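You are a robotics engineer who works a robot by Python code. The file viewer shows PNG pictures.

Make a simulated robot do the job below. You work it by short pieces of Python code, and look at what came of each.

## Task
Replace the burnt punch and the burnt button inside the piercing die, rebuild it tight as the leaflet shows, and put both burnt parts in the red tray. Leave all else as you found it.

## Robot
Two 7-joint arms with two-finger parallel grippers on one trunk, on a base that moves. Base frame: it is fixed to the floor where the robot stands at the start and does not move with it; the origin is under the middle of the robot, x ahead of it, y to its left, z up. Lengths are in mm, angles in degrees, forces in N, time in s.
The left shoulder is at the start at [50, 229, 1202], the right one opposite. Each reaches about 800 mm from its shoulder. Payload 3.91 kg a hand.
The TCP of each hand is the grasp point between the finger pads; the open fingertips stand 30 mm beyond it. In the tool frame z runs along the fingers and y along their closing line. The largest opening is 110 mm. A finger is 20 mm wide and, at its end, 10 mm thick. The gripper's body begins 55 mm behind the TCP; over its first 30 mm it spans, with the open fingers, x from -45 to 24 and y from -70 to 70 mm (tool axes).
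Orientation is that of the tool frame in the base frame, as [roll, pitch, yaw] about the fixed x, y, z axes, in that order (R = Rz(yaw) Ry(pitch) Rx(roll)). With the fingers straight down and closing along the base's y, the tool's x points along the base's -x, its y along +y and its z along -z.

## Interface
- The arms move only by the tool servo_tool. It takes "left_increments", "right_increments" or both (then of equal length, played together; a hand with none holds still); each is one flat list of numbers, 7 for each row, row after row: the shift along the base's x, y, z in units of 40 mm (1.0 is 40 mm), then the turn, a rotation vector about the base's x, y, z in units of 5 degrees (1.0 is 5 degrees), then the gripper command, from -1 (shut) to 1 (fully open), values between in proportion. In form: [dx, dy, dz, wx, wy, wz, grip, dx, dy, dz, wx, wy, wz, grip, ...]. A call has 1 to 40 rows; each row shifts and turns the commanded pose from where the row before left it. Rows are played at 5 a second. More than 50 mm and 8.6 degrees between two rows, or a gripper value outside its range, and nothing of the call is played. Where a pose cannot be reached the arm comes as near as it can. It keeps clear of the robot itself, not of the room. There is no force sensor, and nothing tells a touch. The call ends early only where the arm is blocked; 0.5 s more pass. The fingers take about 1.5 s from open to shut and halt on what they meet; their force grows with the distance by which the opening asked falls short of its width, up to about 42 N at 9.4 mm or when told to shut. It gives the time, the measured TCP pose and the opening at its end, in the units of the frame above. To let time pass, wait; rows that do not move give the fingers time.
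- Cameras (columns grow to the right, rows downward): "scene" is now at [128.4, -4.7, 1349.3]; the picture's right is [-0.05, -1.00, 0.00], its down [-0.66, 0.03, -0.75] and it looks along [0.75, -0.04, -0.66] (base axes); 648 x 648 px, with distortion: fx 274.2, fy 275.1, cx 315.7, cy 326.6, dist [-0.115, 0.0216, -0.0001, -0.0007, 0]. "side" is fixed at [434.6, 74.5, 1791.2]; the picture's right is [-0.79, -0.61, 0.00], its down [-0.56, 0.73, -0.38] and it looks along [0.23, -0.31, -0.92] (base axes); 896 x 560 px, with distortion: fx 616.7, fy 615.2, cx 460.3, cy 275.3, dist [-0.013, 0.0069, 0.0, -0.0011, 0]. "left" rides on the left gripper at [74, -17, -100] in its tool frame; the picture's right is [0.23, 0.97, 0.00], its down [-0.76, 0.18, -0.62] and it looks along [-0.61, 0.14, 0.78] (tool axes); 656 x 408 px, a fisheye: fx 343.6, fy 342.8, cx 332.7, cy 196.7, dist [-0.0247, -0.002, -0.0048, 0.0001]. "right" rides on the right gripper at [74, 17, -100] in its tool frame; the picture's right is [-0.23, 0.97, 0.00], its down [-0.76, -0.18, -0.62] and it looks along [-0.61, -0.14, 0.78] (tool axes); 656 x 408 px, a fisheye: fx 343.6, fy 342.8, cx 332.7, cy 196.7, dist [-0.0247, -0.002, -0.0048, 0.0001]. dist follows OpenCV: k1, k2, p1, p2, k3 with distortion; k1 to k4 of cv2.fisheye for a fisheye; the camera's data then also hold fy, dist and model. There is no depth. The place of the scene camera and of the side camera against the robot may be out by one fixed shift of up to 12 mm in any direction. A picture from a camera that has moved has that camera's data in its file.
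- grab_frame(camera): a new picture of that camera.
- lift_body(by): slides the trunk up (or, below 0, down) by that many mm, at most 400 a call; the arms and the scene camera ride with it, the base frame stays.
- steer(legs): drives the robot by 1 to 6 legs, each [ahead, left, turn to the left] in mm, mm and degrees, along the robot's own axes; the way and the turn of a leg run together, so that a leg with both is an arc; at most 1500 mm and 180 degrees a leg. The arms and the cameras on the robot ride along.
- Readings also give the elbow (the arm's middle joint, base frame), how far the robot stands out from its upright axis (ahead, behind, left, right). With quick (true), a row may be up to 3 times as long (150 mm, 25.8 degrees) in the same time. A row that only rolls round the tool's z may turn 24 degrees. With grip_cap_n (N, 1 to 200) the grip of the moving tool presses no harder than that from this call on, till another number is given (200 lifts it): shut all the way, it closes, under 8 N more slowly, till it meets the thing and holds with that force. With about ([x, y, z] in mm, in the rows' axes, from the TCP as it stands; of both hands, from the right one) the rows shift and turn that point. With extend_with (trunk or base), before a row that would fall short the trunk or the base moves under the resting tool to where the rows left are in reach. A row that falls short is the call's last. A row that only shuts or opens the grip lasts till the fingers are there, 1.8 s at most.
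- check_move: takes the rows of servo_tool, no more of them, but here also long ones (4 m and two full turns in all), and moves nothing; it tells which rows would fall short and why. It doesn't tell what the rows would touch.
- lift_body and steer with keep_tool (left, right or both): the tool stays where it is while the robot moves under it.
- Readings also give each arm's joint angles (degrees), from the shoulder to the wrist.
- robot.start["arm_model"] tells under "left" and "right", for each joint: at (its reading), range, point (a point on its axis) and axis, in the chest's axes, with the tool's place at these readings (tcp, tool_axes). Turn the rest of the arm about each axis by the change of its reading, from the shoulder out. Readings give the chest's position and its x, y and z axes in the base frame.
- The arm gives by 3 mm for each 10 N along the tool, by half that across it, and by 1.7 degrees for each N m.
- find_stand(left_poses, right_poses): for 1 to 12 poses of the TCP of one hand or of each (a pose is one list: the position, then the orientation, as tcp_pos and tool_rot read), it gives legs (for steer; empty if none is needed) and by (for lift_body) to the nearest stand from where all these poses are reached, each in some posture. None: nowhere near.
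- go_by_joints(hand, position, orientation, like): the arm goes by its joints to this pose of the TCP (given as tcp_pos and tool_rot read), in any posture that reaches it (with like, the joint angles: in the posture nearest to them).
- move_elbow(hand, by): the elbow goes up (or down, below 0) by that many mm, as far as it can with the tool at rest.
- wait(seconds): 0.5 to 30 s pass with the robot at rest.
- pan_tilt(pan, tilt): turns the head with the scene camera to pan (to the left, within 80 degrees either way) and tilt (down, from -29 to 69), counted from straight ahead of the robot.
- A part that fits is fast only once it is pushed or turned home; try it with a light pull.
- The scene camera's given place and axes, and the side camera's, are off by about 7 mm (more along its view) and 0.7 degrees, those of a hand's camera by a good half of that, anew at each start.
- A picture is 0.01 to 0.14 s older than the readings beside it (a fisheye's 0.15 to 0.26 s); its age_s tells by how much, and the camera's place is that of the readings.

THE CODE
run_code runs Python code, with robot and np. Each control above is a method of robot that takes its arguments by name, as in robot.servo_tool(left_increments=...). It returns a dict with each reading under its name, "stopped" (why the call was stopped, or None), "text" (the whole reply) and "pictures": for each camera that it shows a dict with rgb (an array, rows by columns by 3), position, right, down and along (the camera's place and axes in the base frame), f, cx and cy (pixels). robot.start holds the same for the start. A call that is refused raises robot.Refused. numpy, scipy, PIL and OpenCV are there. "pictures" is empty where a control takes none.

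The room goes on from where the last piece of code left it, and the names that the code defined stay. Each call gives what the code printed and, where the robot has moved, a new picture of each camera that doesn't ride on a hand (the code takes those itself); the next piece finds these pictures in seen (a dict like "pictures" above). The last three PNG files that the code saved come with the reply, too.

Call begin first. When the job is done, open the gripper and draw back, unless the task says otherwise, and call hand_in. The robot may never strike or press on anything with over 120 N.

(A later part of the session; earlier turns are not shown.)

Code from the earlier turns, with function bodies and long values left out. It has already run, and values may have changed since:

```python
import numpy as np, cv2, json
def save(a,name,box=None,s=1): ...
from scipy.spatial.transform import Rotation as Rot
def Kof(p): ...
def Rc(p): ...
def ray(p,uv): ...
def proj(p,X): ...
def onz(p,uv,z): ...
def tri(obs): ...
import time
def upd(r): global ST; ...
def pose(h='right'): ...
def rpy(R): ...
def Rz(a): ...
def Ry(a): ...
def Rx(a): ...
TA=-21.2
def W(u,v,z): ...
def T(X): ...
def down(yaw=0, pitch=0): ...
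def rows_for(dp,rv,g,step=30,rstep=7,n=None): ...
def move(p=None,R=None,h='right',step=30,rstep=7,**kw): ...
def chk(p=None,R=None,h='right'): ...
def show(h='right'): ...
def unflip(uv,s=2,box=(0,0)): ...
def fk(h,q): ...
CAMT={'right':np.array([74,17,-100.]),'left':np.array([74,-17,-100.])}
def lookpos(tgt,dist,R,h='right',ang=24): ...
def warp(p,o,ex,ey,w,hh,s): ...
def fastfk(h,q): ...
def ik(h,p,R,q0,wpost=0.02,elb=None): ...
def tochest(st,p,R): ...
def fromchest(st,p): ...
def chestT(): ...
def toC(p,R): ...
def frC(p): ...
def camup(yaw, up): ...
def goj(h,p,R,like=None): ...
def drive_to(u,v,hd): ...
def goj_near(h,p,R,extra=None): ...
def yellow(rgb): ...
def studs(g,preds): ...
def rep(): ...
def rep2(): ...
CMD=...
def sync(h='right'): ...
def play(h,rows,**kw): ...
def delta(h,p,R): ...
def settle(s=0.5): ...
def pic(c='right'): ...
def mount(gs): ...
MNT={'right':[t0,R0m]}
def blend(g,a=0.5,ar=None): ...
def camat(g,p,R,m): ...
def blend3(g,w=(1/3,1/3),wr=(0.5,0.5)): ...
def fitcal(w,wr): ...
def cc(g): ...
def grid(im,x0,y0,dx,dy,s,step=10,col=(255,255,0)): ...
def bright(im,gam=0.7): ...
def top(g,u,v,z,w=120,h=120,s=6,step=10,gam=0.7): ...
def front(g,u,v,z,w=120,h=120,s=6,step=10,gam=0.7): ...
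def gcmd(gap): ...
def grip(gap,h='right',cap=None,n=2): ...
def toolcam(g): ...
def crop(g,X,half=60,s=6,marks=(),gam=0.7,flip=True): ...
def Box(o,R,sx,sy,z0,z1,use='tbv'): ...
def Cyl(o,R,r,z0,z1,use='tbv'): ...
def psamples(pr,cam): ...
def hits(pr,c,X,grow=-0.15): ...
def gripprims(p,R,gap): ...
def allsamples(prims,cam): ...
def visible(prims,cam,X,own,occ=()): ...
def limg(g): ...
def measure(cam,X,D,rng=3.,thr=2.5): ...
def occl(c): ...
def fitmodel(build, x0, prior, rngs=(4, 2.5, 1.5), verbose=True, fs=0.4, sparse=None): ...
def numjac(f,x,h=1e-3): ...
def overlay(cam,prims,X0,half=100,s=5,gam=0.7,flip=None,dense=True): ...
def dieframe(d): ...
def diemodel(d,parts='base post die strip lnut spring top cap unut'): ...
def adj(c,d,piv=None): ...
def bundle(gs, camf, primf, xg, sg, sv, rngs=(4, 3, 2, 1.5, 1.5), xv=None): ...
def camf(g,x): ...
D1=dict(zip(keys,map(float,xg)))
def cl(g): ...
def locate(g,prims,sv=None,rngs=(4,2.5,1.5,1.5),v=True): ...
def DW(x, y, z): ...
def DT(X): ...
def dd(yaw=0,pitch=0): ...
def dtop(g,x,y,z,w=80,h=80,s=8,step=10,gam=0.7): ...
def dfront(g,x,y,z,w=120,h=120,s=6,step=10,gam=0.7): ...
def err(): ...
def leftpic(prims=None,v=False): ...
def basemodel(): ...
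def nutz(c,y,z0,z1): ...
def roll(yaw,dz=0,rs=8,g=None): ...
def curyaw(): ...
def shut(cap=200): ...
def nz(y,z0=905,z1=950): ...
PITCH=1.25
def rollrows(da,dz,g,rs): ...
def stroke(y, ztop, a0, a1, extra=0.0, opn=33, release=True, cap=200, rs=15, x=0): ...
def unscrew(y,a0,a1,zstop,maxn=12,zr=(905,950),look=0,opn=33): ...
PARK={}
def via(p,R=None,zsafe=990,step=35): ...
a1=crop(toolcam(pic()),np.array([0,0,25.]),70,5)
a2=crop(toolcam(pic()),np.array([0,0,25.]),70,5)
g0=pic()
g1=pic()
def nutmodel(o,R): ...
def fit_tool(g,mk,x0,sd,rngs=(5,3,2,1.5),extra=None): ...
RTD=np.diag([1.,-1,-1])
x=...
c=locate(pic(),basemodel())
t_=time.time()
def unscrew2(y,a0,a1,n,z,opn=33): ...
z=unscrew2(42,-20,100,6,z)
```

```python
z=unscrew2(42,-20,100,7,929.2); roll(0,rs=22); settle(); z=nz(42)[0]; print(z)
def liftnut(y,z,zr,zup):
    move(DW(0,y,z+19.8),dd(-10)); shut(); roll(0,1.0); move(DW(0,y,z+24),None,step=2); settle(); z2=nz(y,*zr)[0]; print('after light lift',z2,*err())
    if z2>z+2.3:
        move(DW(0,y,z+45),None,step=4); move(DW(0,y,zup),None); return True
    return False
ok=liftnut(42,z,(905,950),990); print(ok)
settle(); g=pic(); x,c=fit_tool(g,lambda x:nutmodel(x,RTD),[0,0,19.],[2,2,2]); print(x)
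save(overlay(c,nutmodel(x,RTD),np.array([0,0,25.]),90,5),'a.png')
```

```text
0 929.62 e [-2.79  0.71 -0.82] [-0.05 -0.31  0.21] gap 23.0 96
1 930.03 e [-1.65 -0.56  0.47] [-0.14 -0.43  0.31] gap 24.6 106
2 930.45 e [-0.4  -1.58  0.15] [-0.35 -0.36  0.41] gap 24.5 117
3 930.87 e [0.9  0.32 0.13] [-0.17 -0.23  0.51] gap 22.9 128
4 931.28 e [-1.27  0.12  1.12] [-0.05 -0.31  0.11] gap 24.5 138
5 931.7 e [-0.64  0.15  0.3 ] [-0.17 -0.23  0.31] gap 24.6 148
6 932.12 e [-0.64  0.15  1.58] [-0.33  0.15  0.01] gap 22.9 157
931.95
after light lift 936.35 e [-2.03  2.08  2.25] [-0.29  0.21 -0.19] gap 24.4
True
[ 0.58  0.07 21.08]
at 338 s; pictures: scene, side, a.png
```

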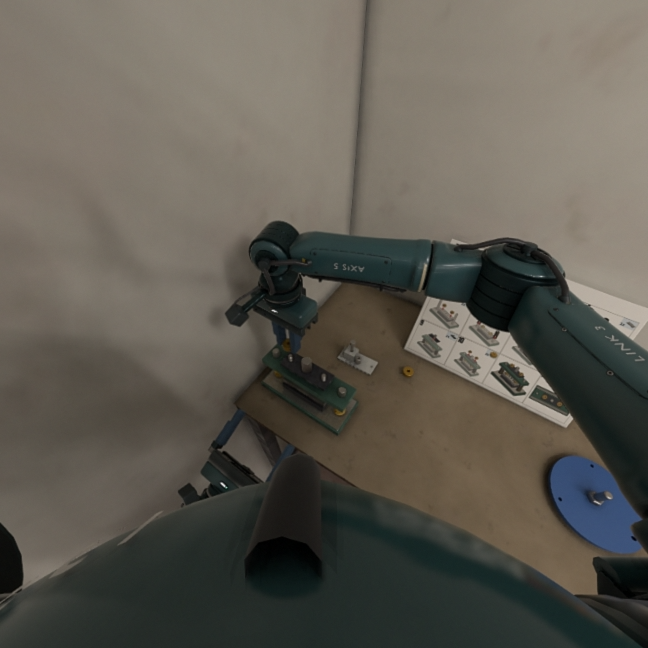

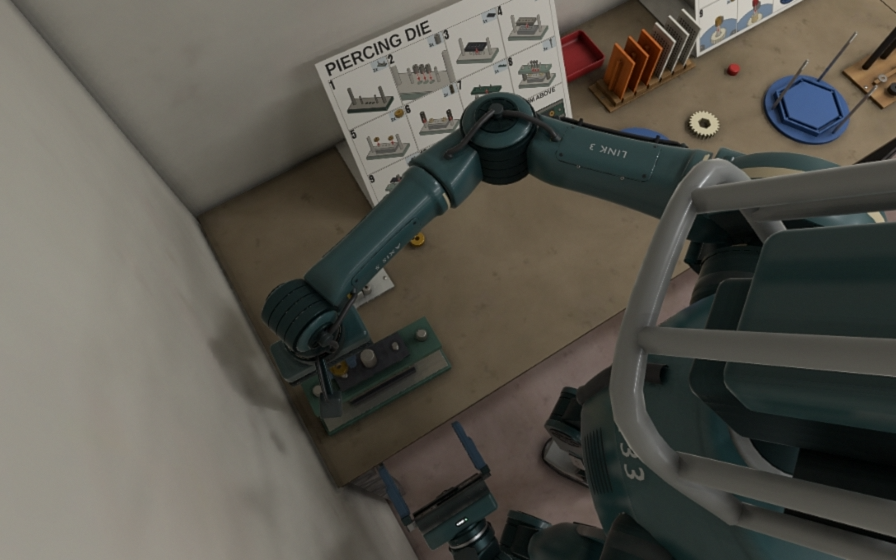

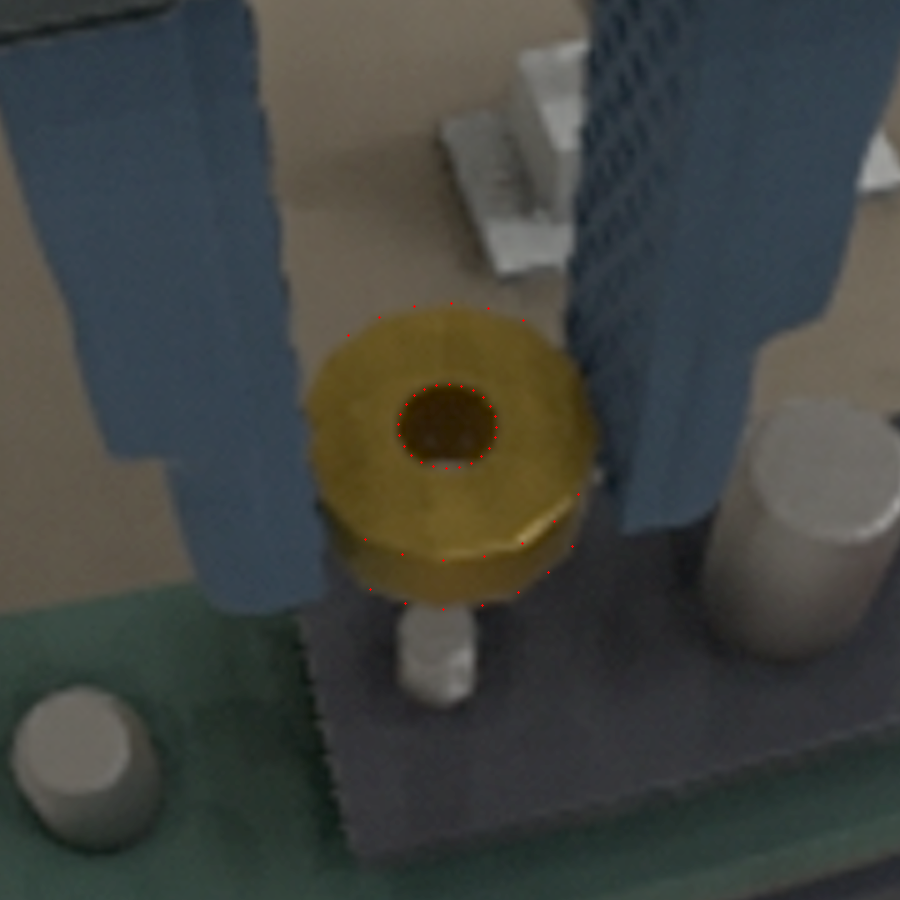

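```python
def putnut(name,u,v,ztool):
    via(W(u,v,ztool+814.4+12),down(0)); move(W(u,v,ztool+814.4),None,step=3); settle(); grip(36); settle()
    g=pic(); x,c=fit_tool(g,lambda x:nutmodel(x,RTD),[0,0,ztool],[2,2,2]); print(name,x,bundle.med)
    PARK[name]=W(u,v,814.4); move(W(u,v,900),None)
putnut('nutTL',835,-15,21.0)
grip(52); via(DW(0,0,975),dd(90)); settle(); g=pic(); c=locate(g,basemodel()); print(DT(c['tp'])); show()
move(DW(0,0,945),None,step=8); settle(); g=pic(); c=locate(g,basemodel()); print(DT(c['tp']))
save(overlay(c,basemodel(),DW(0,-10,912),150,3),'a.png')
```

```text
nutTL [ 0.26 -0.07 24.04] [0.22]
right loc [-0.22  0.04  0.27] [-0.    0.02  0.02] n [190] [0.37] tcp [649.58 218.58 976.85] -cmd [-1.65  0.76  1.85]
[ -1.67   0.71 976.85]
right uvz [648.62 219.51 976.8 ] rot [ 179.9    0.  -112.8] gap 51.6 q [81.7, 11.1, -93.6, 88.2, -97.9, 84.6, -157.5] elb [ 739.49  -65.94 1199.1 ] chest [260.5, -139.3, 1245.3] t 351.8
right loc [-0.01  0.    0.49] [-0.01  0.02 -0.01] n [159] [0.4] tcp [650.01 217.84 946.64] -cmd [-1.22  0.02  1.64]
[ -1.22  -0.01 946.64]
at 354 s; pictures: scene, side, a.png
```

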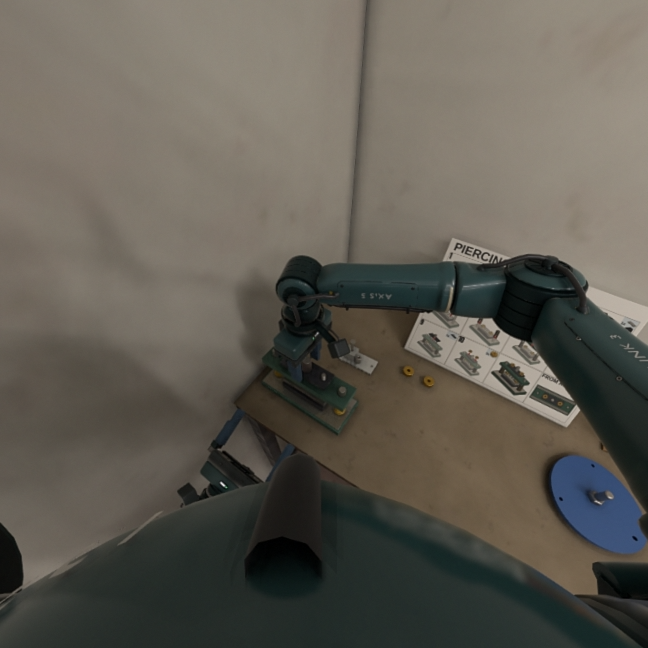

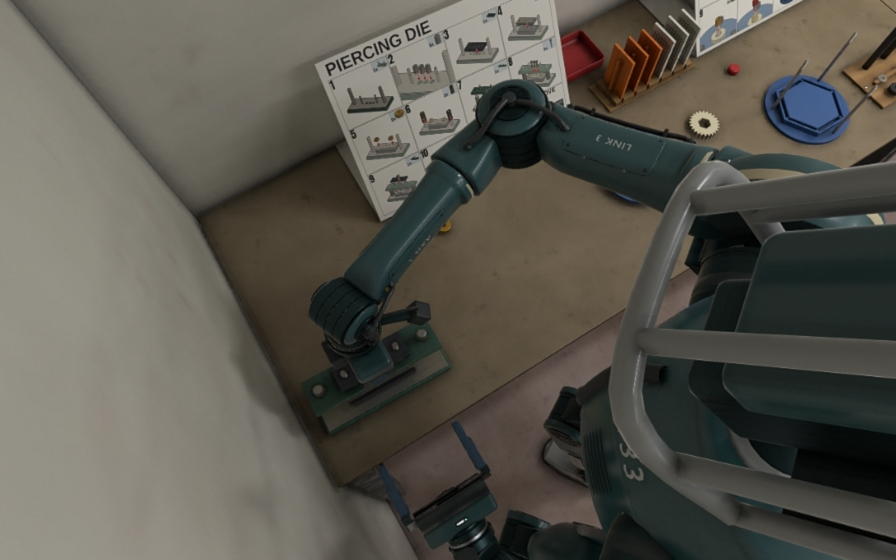

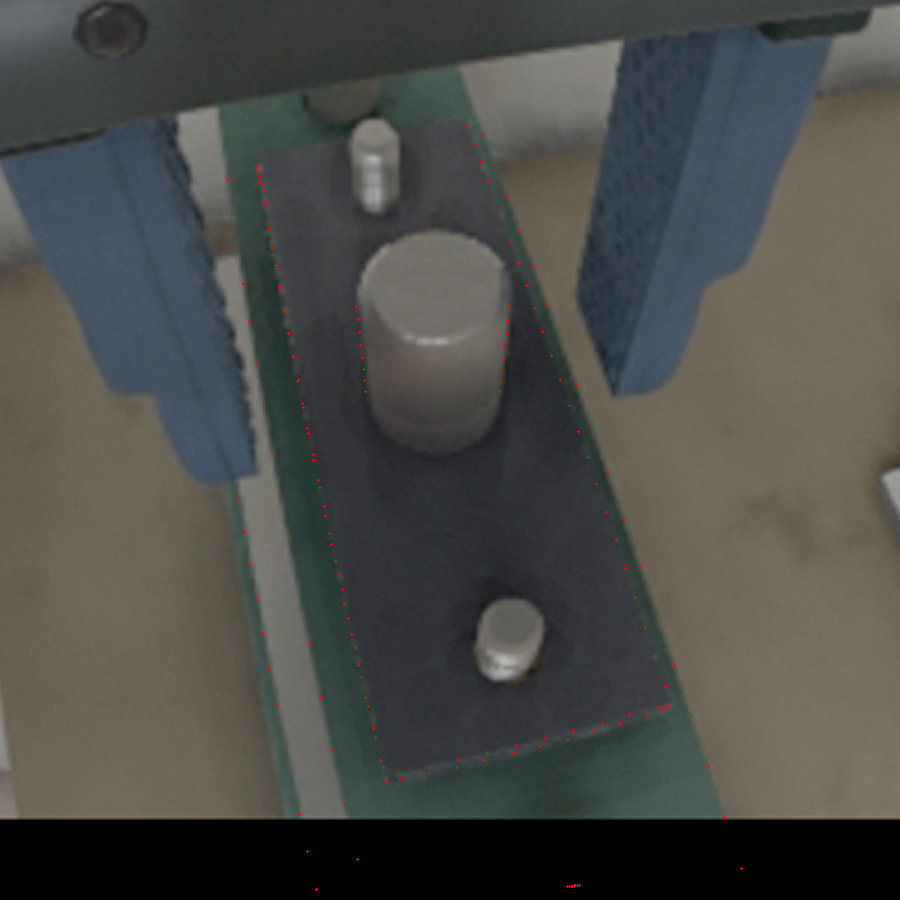

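```python
def meas(model=None,v=False):
    g=pic()
    if model is not None:
        c0=camat(g,*blend3(g,(.38,.38),(.7,.3)),MNT['right'])
        _,x=bundle([c0],lambda g,x:g,lambda x,i:model,[],[],[[.7,.7,.7,.1,.1,.1]],(4,2.5,1.5,1.5)); c=adj(c0,x[0])
    else: c=camat(g,*blend3(g,(.45,.45),(.7,.3)),MNT['right'])
    meas.c=c; meas.e=c['tp']-g['cp']; meas.er=Rot.from_matrix(c['tR']@g['cR'].T).as_rotvec(degrees=True)
    if v: print('tcp(die)',DT(c['tp']),'err',T(meas.e),T(meas.er),*([bundle.n,bundle.med] if model is not None else []),'gap',g['gap'])
    return c
def aim(p,R=None,model=None,tol=0.5,n=3,v=True,step=15,gain=0.85):
    R=CMD['right'][1].copy() if R is None else R
    for k in range(n):
        move(p,R,step=step); settle(); c=meas(model)
        if np.abs(T(meas.e)).max()<tol or k==n-1: break
        CMD['right'][0]=CMD['right'][0]+gain*meas.e
    if v: print('aim',k,'tcp(die)',DT(c['tp']),'err',T(meas.e),T(meas.er))
    return c
aim(DW(0,0,940),dd(90),basemodel())
aim(DW(0,0,932),dd(90),basemodel())
print(shut()); settle(); c=meas(basemodel(),True); GREF={'cap':c}
STATE='base post die strip lnut spring top'
move(DW(0,0,936),None,step=2); settle(); meas(basemodel(),True)
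c2=leftpic(); save(dfront(c2,0,0,915,200,90,6),'a.png')
```

```text
aim 1 tcp(die) [  0.03   0.25 939.84] err [ 0.04  0.25 -0.16] [-0.02  0.06 -0.08]
aim 0 tcp(die) [ -0.33  -0.22 931.69] err [-0.34 -0.22 -0.31] [-0.01  0.06 -0.07]
39.3
tcp(die) [ -0.13  -0.48 931.71] err [-0.15 -0.47 -0.29] [-0.01  0.09 -0.02] [100] [0.52] gap 39.3
tcp(die) [  0.4   -0.22 935.55] err [ 0.39 -0.23 -0.45] [-0.07  0.11 -0.05] [26] [0.25] gap 39.3
at 359 s; pictures: scene, side, a.png
```

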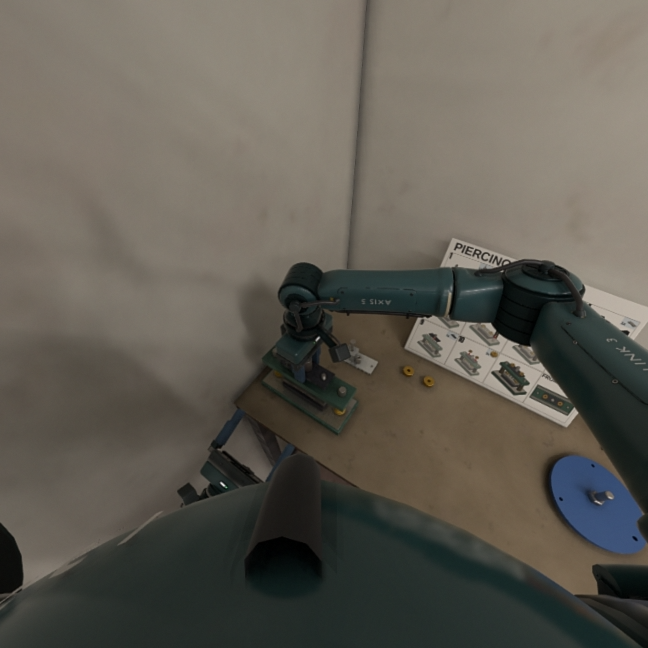

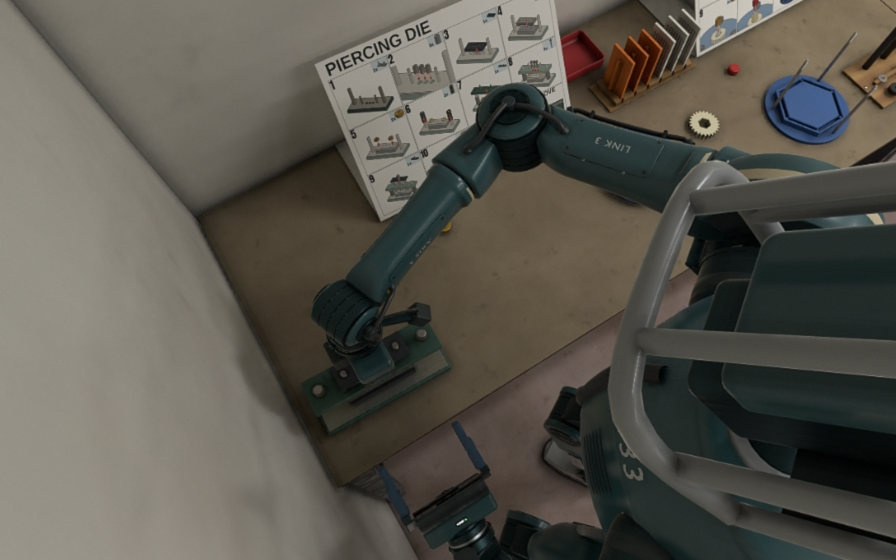

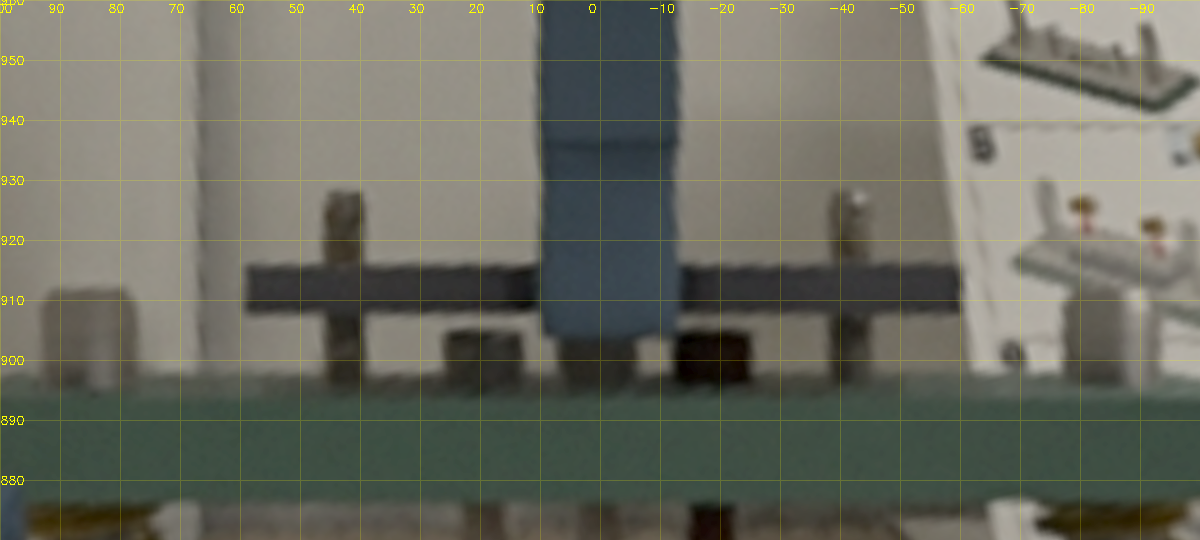

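```python
STATE='base post die strip lnut spring top cap'
move(DW(0,0,931.7),None,step=2); settle(); grip(48)
aim(DW(0,0,935.3),dd(90),basemodel()); print(shut()); settle(); c=meas(basemodel(),True); GREF={'cap':c}
STATE='base post die strip lnut spring top'
move(DW(0,0,962),None,step=3); settle(); meas(None,True)
c2=leftpic(); save(dfront(c2,0,0,925,200,100,6),'a.png')
save(crop(meas.c,DW(0,-10,935),150,3),'b.png')
```

```text
aim 0 tcp(die) [  0.17  -0.16 935.04] err [ 0.17 -0.16 -0.26] [-0.02  0.05 -0.05]
39.6
tcp(die) [  0.12  -0.14 935.1 ] err [ 0.11 -0.15 -0.2 ] [-0.02  0.05 -0.02] [92] [0.58] gap 39.6
tcp(die) [ -0.07  -1.08 962.68] err [-0.1  -1.07  0.68] [-0.05  0.06 -0.07] gap 39.6
at 366 s; pictures: scene, side, a.png, b.png
```

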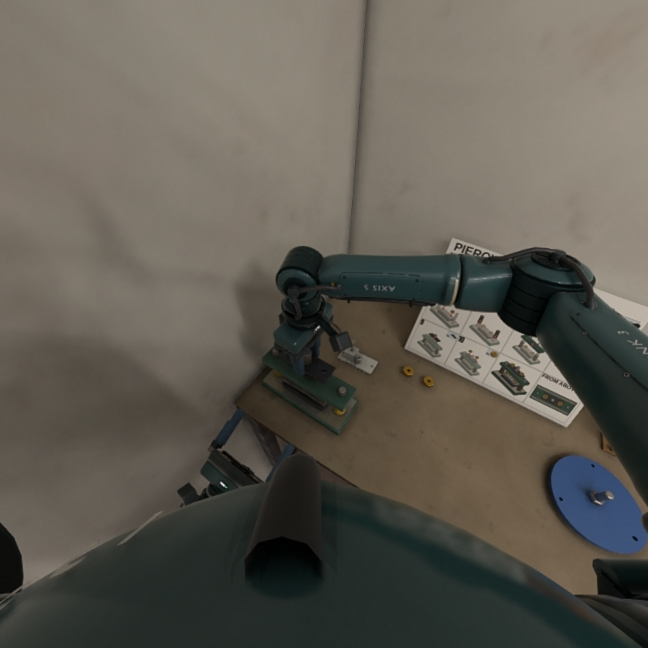

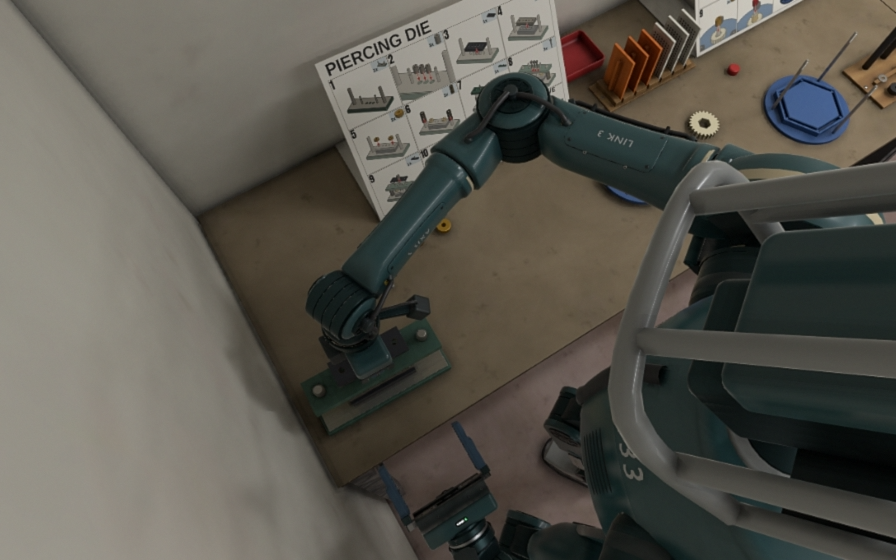

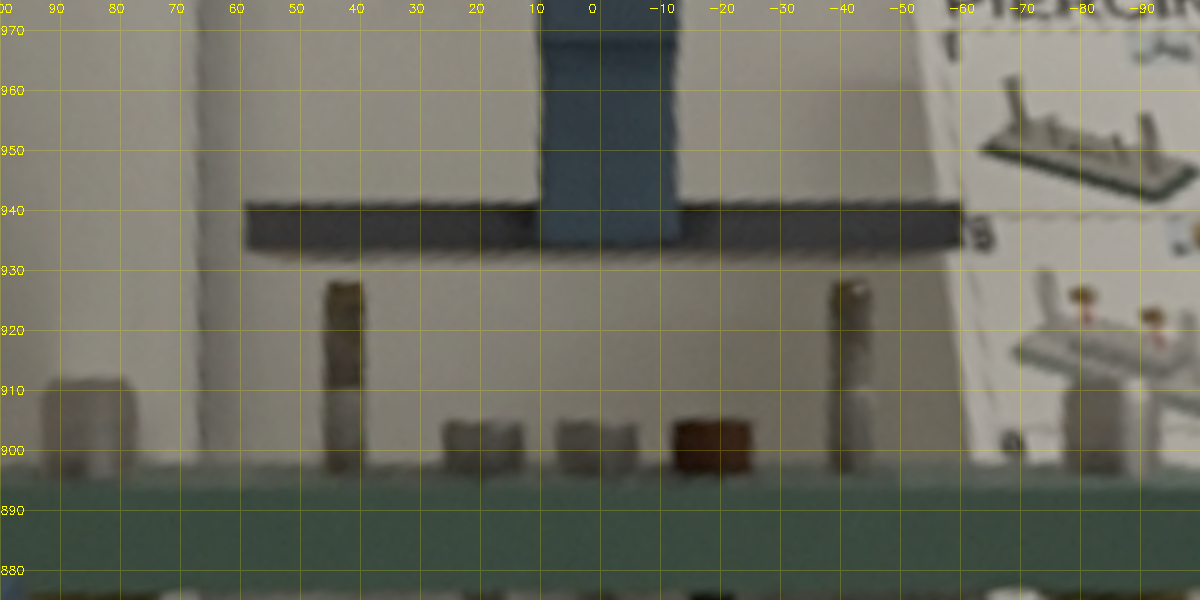

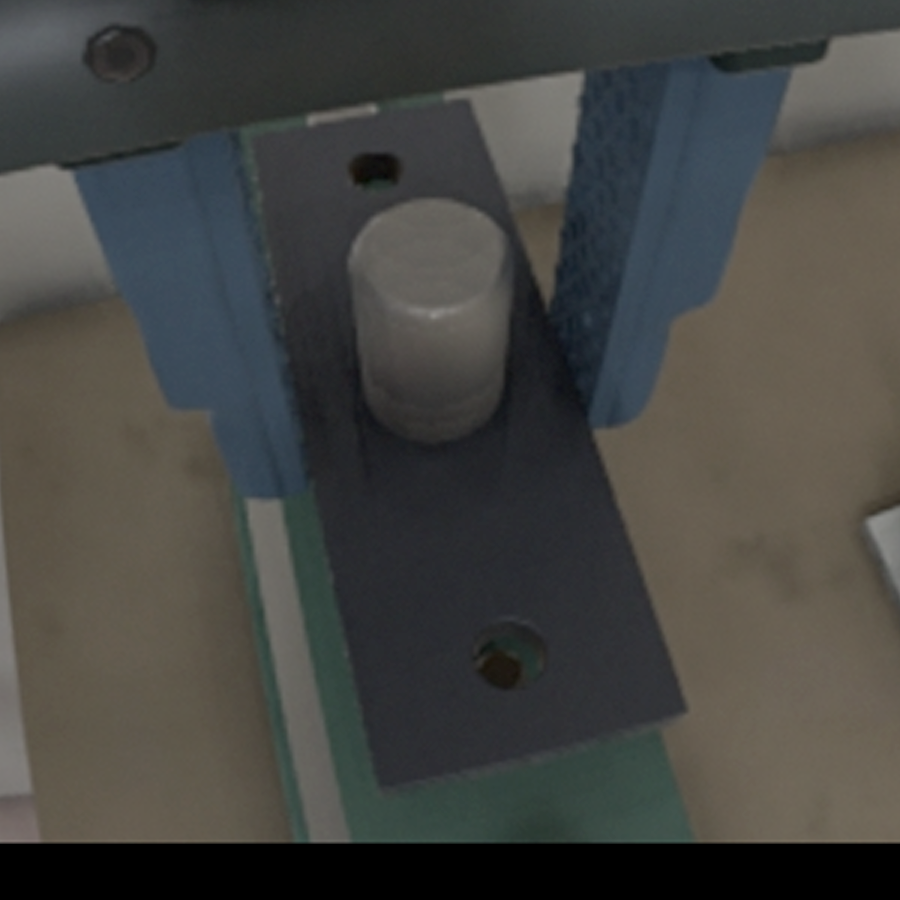

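```python
def putdown(p,R,opn,zsafe=990,press=0.5,up=70):
    p=np.array(p,float); via(p+[0,0,14],R,zsafe); 
    es=[]
    for dz in (10,6,3):
        move(p+[0,0,dz],None,step=5); settle(); meas(); es.append(meas.e)
    e=np.mean(es,0); CMD['right'][0]=CMD['right'][0]+e; print('bias',T(e))
    move(p-[0,0,press],None,step=1.5); settle(); g0=pic(); grip(opn); settle(); c=meas(None,True); putdown.g0=g0; putdown.c=c
    move(p+[0,0,up],None,step=20)
GREF['capg']=meas.c
move(DW(0,0,990),None)
PARK['cap']=(W(805,-215,830.9),down(0))
print(chk(W(805,-215,990),down(0)))
putdown(*PARK['cap'],52); show()
save(np.hstack([crop(toolcam(putdown.g0),np.array([10,0,25.]),130,3),crop(toolcam(putdown.c),np.array([10,0,25.]),130,3)]),'a.png')
```

```text
every row is in reach
bias [-0.73  0.88  1.01]
tcp(die) [ 165.54 -428.8   831.14] err [ 0.43 -0.19  0.74] [-0.2   0.05  0.2 ] gap 52.5
right uvz [ 807.5  -216.11  900.2 ] rot [-179.8    0.   159. ] gap 52.5 q [67.9, 86.0, -97.7, 110.6, -103.0, 63.0, -119.1] elb [ 662.71 -438.2  1231.5 ] chest [260.3, -140.3, 1248.1] t 379.1
at 379 s; pictures: scene, side, a.png
```

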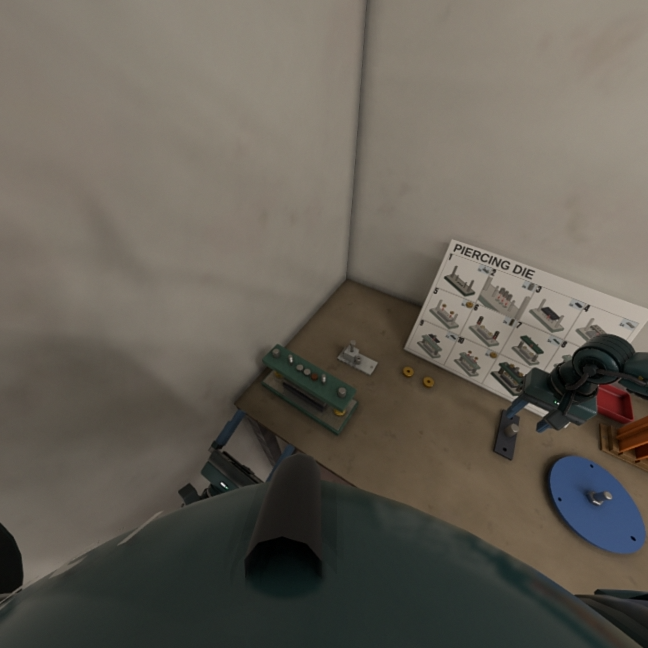

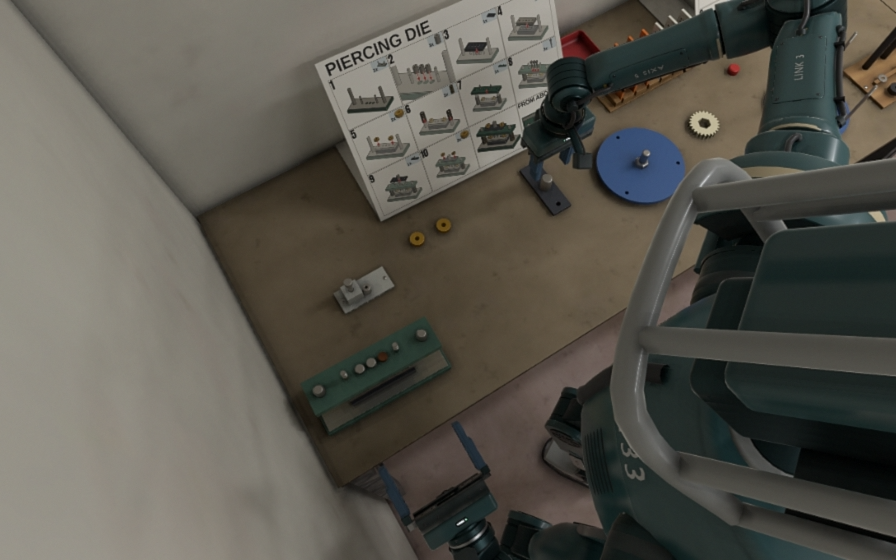

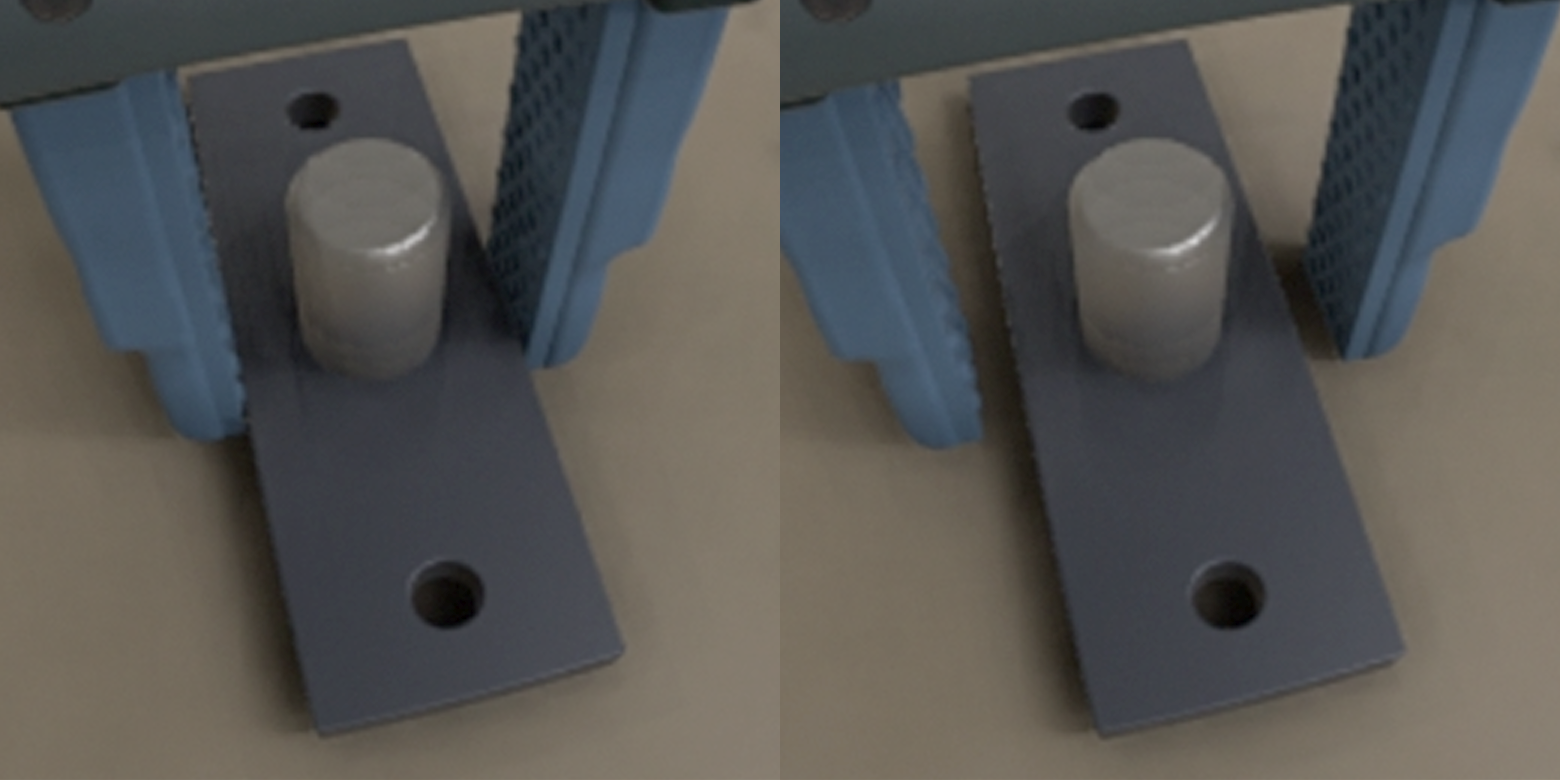

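```python
grip(70); move(W(760,-50,980),down(10)); show()
HV=[]
for yaw,pitch,d in [(0,0,200),(0,25,200),(60,0,190),(60,30,190),(-40,10,190)]:
    R=down(yaw,pitch); p=lookpos(W(795,175,825),d,R)
    low=min((p+R@np.array([sx*10,sy*50,30.]))[2] for sx in(-1,1) for sy in(-1,1))
    camp=T(p+R@CAMT['right'])
    print(yaw,pitch,T(p),low,camp,chk(p,R))
```

```text
right uvz [761.03 -50.4  979.7 ] rot [-179.9   -0.1  169. ] gap 69.2 q [81.3, 64.6, -94.7, 119.4, -99.5, 81.2, -101.1] elb [ 735.29 -344.63 1223.4 ] chest [261.6, -140.4, 1244.9] t 381.7
0 0 [788.23 181.83 906.41] 876.4076251596548 [ 714.23  198.83 1006.41] every row is in reach
0 25 [754.46 181.83 895.92] 864.5047193496192 [645.13 198.83 955.28] every row is in reach
60 0 [788.75 175.45 897.34] 867.3372439016721 [737.03 119.87 997.34] every row is in reach
60 30 [770.85 144.45 886.28] 855.3003864790468 [699.09  54.15 935.88] every row is in reach
-40 10 [786.94 189.12 895.76] 864.4835942439076 [728.74 260.15 981.4 ] every row is in reach
at 382 s; pictures: scene, side
```

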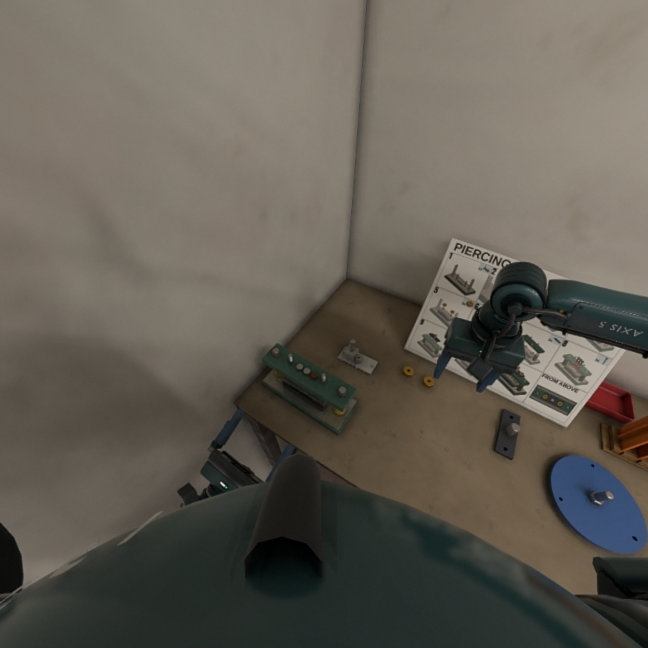

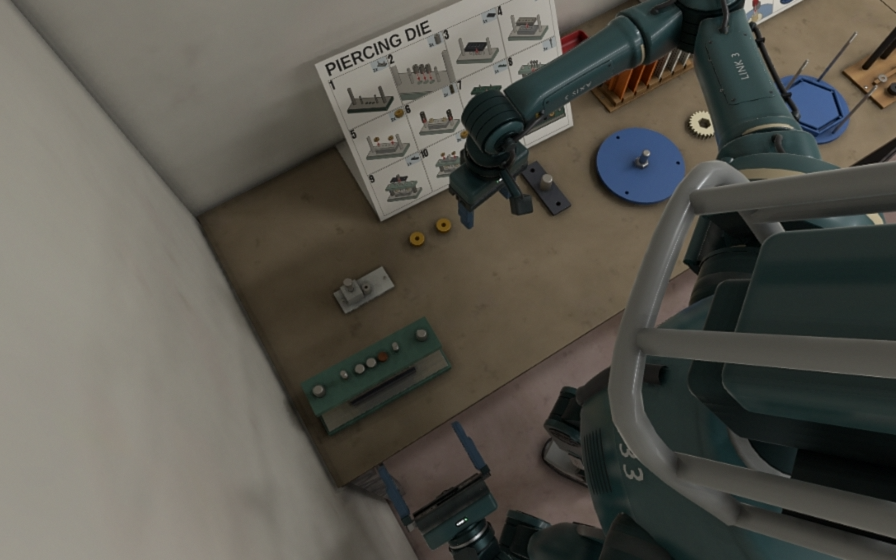

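```python
for yaw,pitch,d in [(60,30,215),(60,0,200),(0,0,205),(-40,10,205),(75,40,220)]:
    R=down(yaw,pitch); p=lookpos(W(795,175,828),d,R)
    low=min((p+R@np.array([sx*10,sy*50,30.]))[2] for sx in(-1,1) for sy in(-1,1))
    if low<885 and pitch<25: p=p+[0,0,885-low]
    if pitch>=25: p=p+[0,0,max(0,875-low)]
    if 'every' not in chk(p,R): print('skip',yaw); continue
    if yaw==75: move(W(770,110,940),down(40,15))
    move(p,R); settle(); HV.append(meas()); print(T(p))
ims=[crop(c,W(795,172,825),75,4) for c in HV]
save(np.hstack(ims[:3]),'a.png'); save(np.hstack(ims[3:]),'b.png')
```

```text
[758.23 128.55 905.98]
[785.7  172.55 915.  ]
[786.21 182.42 915.  ]
[781.71 195.84 916.28]
[766.6  104.59 904.41]
at 396 s; pictures: scene, side, a.png, b.png
```

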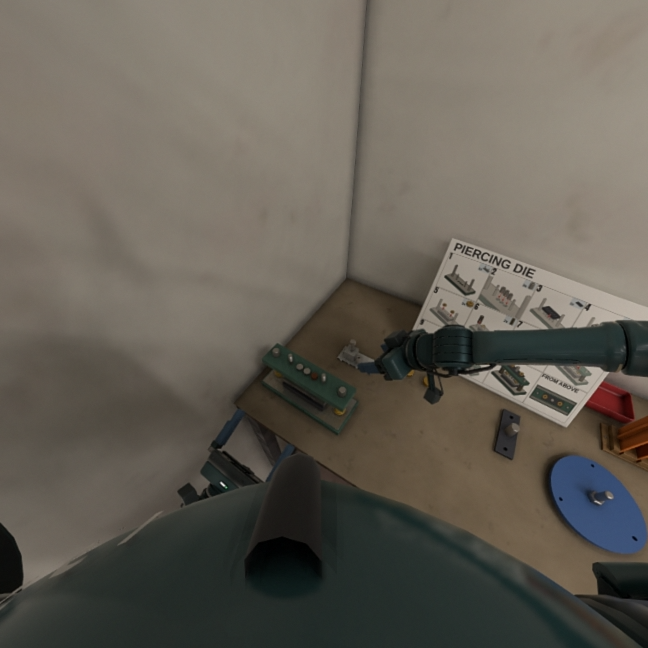

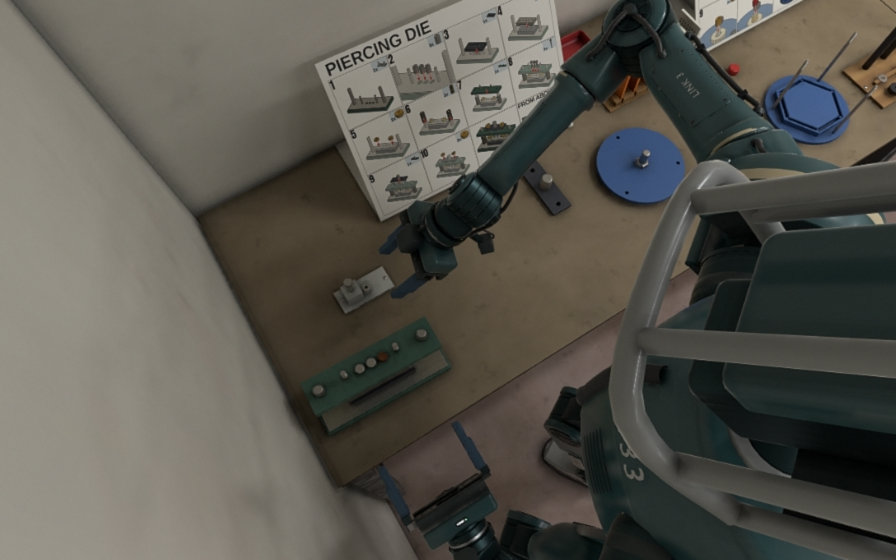

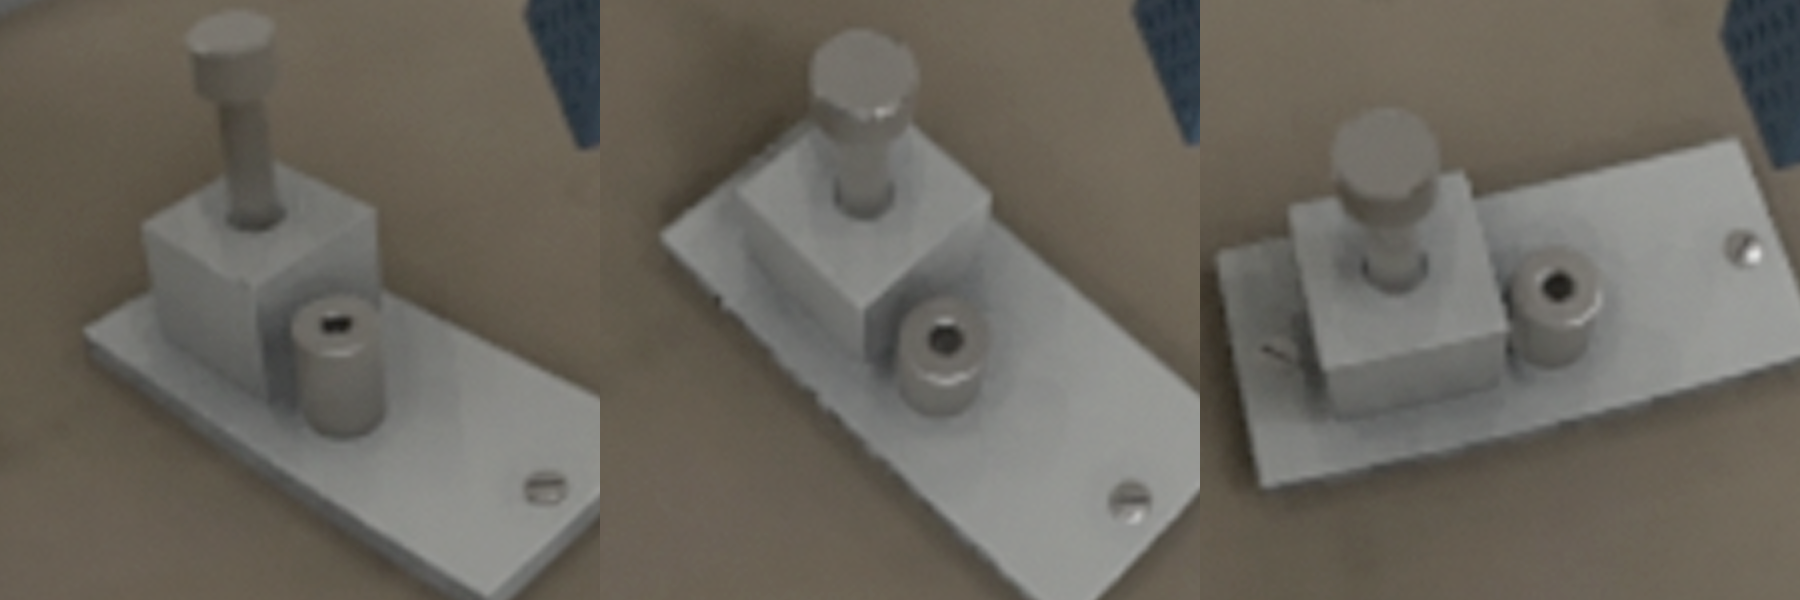

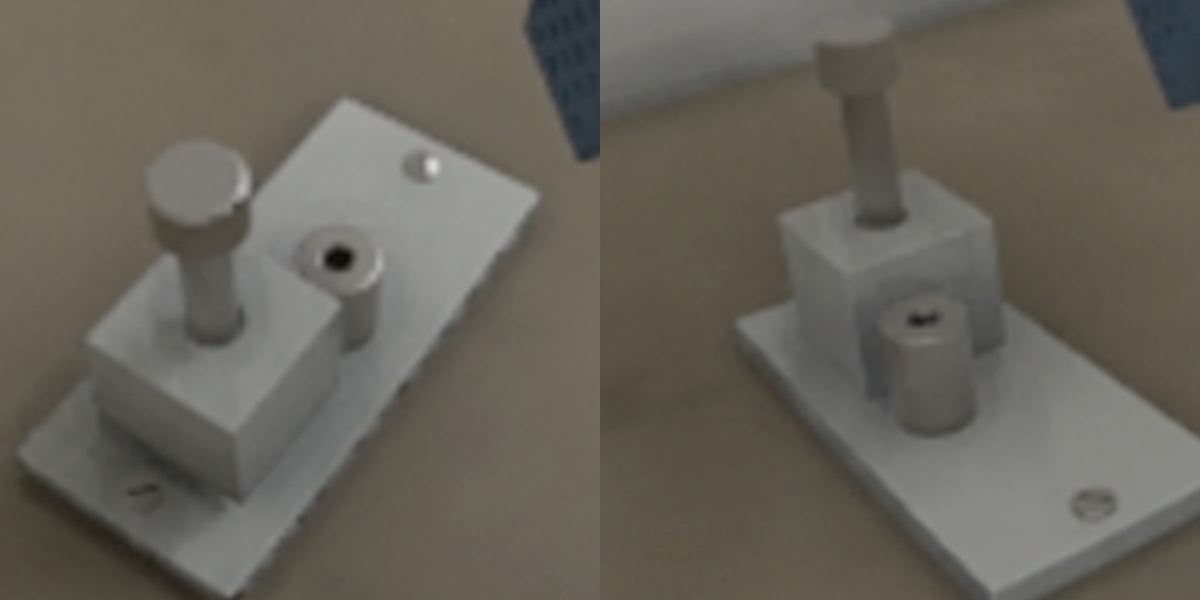

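```python
def uncrop(g,X,half,s,xy,flip=True):
    uv=proj(g,X); x0,y0=int(uv[0]-half),int(uv[1]-half); x,y=xy
    if flip: x=2*half*s-1-x; y=2*half*s-1-y
    return np.array([(x+.5)/s-.5+x0,(y+.5)/s-.5+y0])
X0=W(795,172,825)
pts={'ptop':[(231,33),(264,72),(186,152),(198,181),(255,33)],'btop':[(337,324),(346,339),(357,286),(339,259),(323,319)],'hole':[(256,215),(264,197),(195,268),(214,323),(281,214)],
'pFL':[(84,331),(59,236),(61,488),(232,598),(137,321)],'blkFR':[(252,286),(264,306),(309,329),(342,300),(249,271)],'screw':[(545,487),(531,502),(545,248),(422,165),(494,504)]}
for k,l in pts.items():
    X,e=tri([(c,uncrop(c,X0,75,4,xy)) for c,xy in zip(HV,l)]); print(k,T(X),e)
save(top(HV[2],795,172,805,120,80,8),'a.png')
```

```text
ptop [800.53 186.1  866.27] [0.5 0.8 0.3 0.5 0.3]
btop [794.43 161.96 824.84] [0.2 1.  0.5 0.6 0.2]
hole [800.12 186.12 832.09] [0.3 1.1 0.6 0.7 0.7]
pFL [778.17 213.63 805.58] [0.2 0.7 0.8 0.7 0.7]
blkFR [786.95 172.11 832.03] [0.3 1.2 1.  0.6 0.6]
screw [800.65 125.06 806.62] [0.5 1.  0.5 0.5 0.2]
at 396 s; pictures: a.png
```

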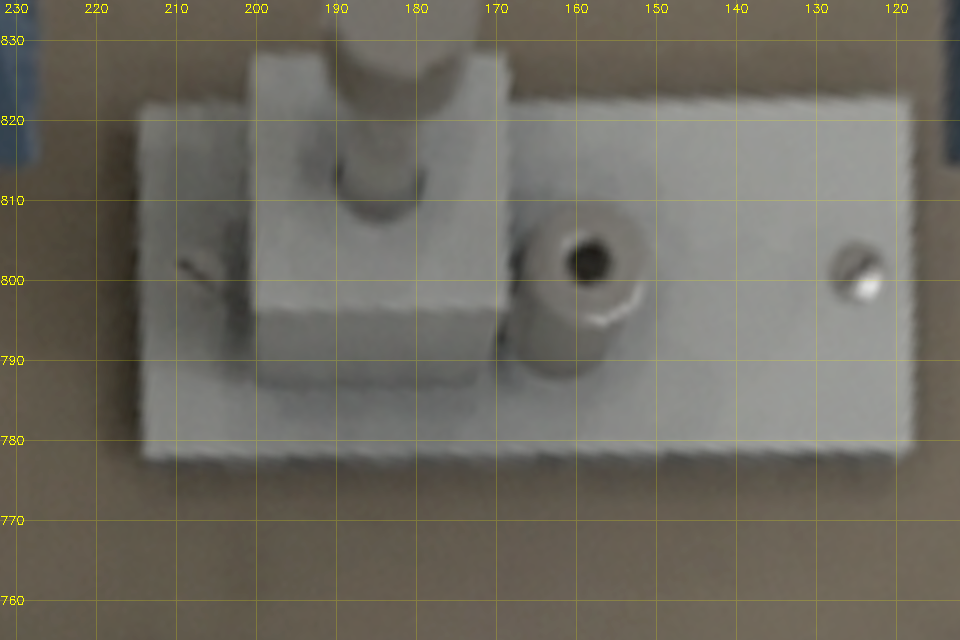

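```python
HP=dict(u=800.3,v=166.0,psi=0.5,pw=44.,pl=96.,z1=805.6,by=20.,bs=28.,z2=832.,pu=800.4,pv=186.1,pz=866.3,hr=6.5,sr=4.,bu=794.4,bv=162.,bz=824.8,br=6.8,bh=2.6)
def holdermodel(h,parts='punch button'):
    R=Rz(TA+h['psi']); o=W(h['u'],h['v'],0)
    P=[Box(o,R,h['pw'],h['pl'],800,h['z1'],'t'),Box(o+R@[0,h['by'],0],R,h['bs'],h['bs'],h['z1'],h['z2'],'tv')]
    if 'punch' in parts: P+=[Cyl(W(h['pu'],h['pv'],0),R,h['hr'],h['pz']-8.5,h['pz']),Cyl(W(h['pu'],h['pv'],0),R,h['sr'],h['z2'],h['pz']-8.5,'v')]
    if 'button' in parts: P+=[Cyl(W(h['bu'],h['bv'],0),R,h['br'],h['z1'],h['bz']),Cyl(W(h['bu'],h['bv'],0),R,h['bh'],h['bz'],h['bz']+.02,'t')]
    return P
hk=list(HP)
xg_,xv_=bundle(HV,lambda g,x:g,lambda x,i:holdermodel(dict(zip(hk,x))),[HP[k] for k in hk],[2]*len(hk),np.tile([.45,.45,.45,.08,.08,.08],(len(HV),1)),rngs=(3,2,1.5,1.5))
H1=dict(zip(hk,map(float,xg_))); print({k:round(v,2) for k,v in H1.items()},bundle.med); print(xv_)
save(np.hstack([overlay(adj(HV[i],xv_[i]),holdermodel(H1),X0,75,4) for i in (0,1,2)]),'a.png')
move(W(730,110,985),down(50,10)); 
def topmodel(punches=(-19,0,19),d=None):
    d=D1 if d is None else d
    o,R=dieframe(d); P=diemodel(d,'base post die strip lnut spring top')
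    for y in punches: P.append(Cyl(o+R@[0,y,0],R,6.5,896,904.5))
    for y in (-42,42): P.append(Cyl(o+R@[0,y,0],R,3.4,896,926.5,'v'))
    return P
TV=[]
for yaw,y in [(90,-19),(45,-10),(0,0)]:
    R=dd(yaw); p=lookpos(DW(0,y,900),185,R); move(p,R); settle(); TV.append(meas(topmodel(),True))
save(np.hstack([overlay(c,topmodel(),DW(0,-10,900),100,3) for c in TV]),'b.png')
save(dtop(TV[2],0,0,904.5,120,60,10),'c.png')
```

```text
{'u': 800.46, 'v': 166.27, 'psi': 0.53, 'pw': 44.08, 'pl': 96.17, 'z1': 805.72, 'by': 19.9, 'bs': 28.04, 'z2': 831.79, 'pu': 800.37, 'pv': 186.34, 'pz': 866.58, 'hr': 6.8, 'sr': 3.83, 'bu': 794.43, 'bv': 162.07, 'bz': 824.8, 'br': 6.93, 'bh': 2.24} [0.19, 0.23, 0.21, 0.19, 0.19]
[[ 0.08 -0.28  0.03 -0.02 -0.   -0.01]
 [-0.61  0.54  0.05  0.03  0.04  0.  ]
 [ 0.35 -0.21 -0.   -0.01 -0.02 -0.  ]
 [ 0.33 -0.15  0.02 -0.02 -0.03  0.01]
 [-0.16  0.07 -0.1  -0.01  0.01  0.01]]
tcp(die) [ -5.54 -19.45 966.63] err [-0.49  0.27 -1.17] [-0.27  0.24 -0.18] [243] [0.5] gap 69.2
tcp(die) [ -3.87  -7.7  967.39] err [ 0.18 -0.77 -0.41] [-0.11  0.13  0.07] [307] [0.56] gap 69.2
tcp(die) [ -0.56   3.7  967.19] err [ 0.11 -1.35 -0.61] [ 0.03  0.27 -0.02] [364] [0.47] gap 69.2
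at 405 s; pictures: scene, side, a.png, b.png, c.png
```

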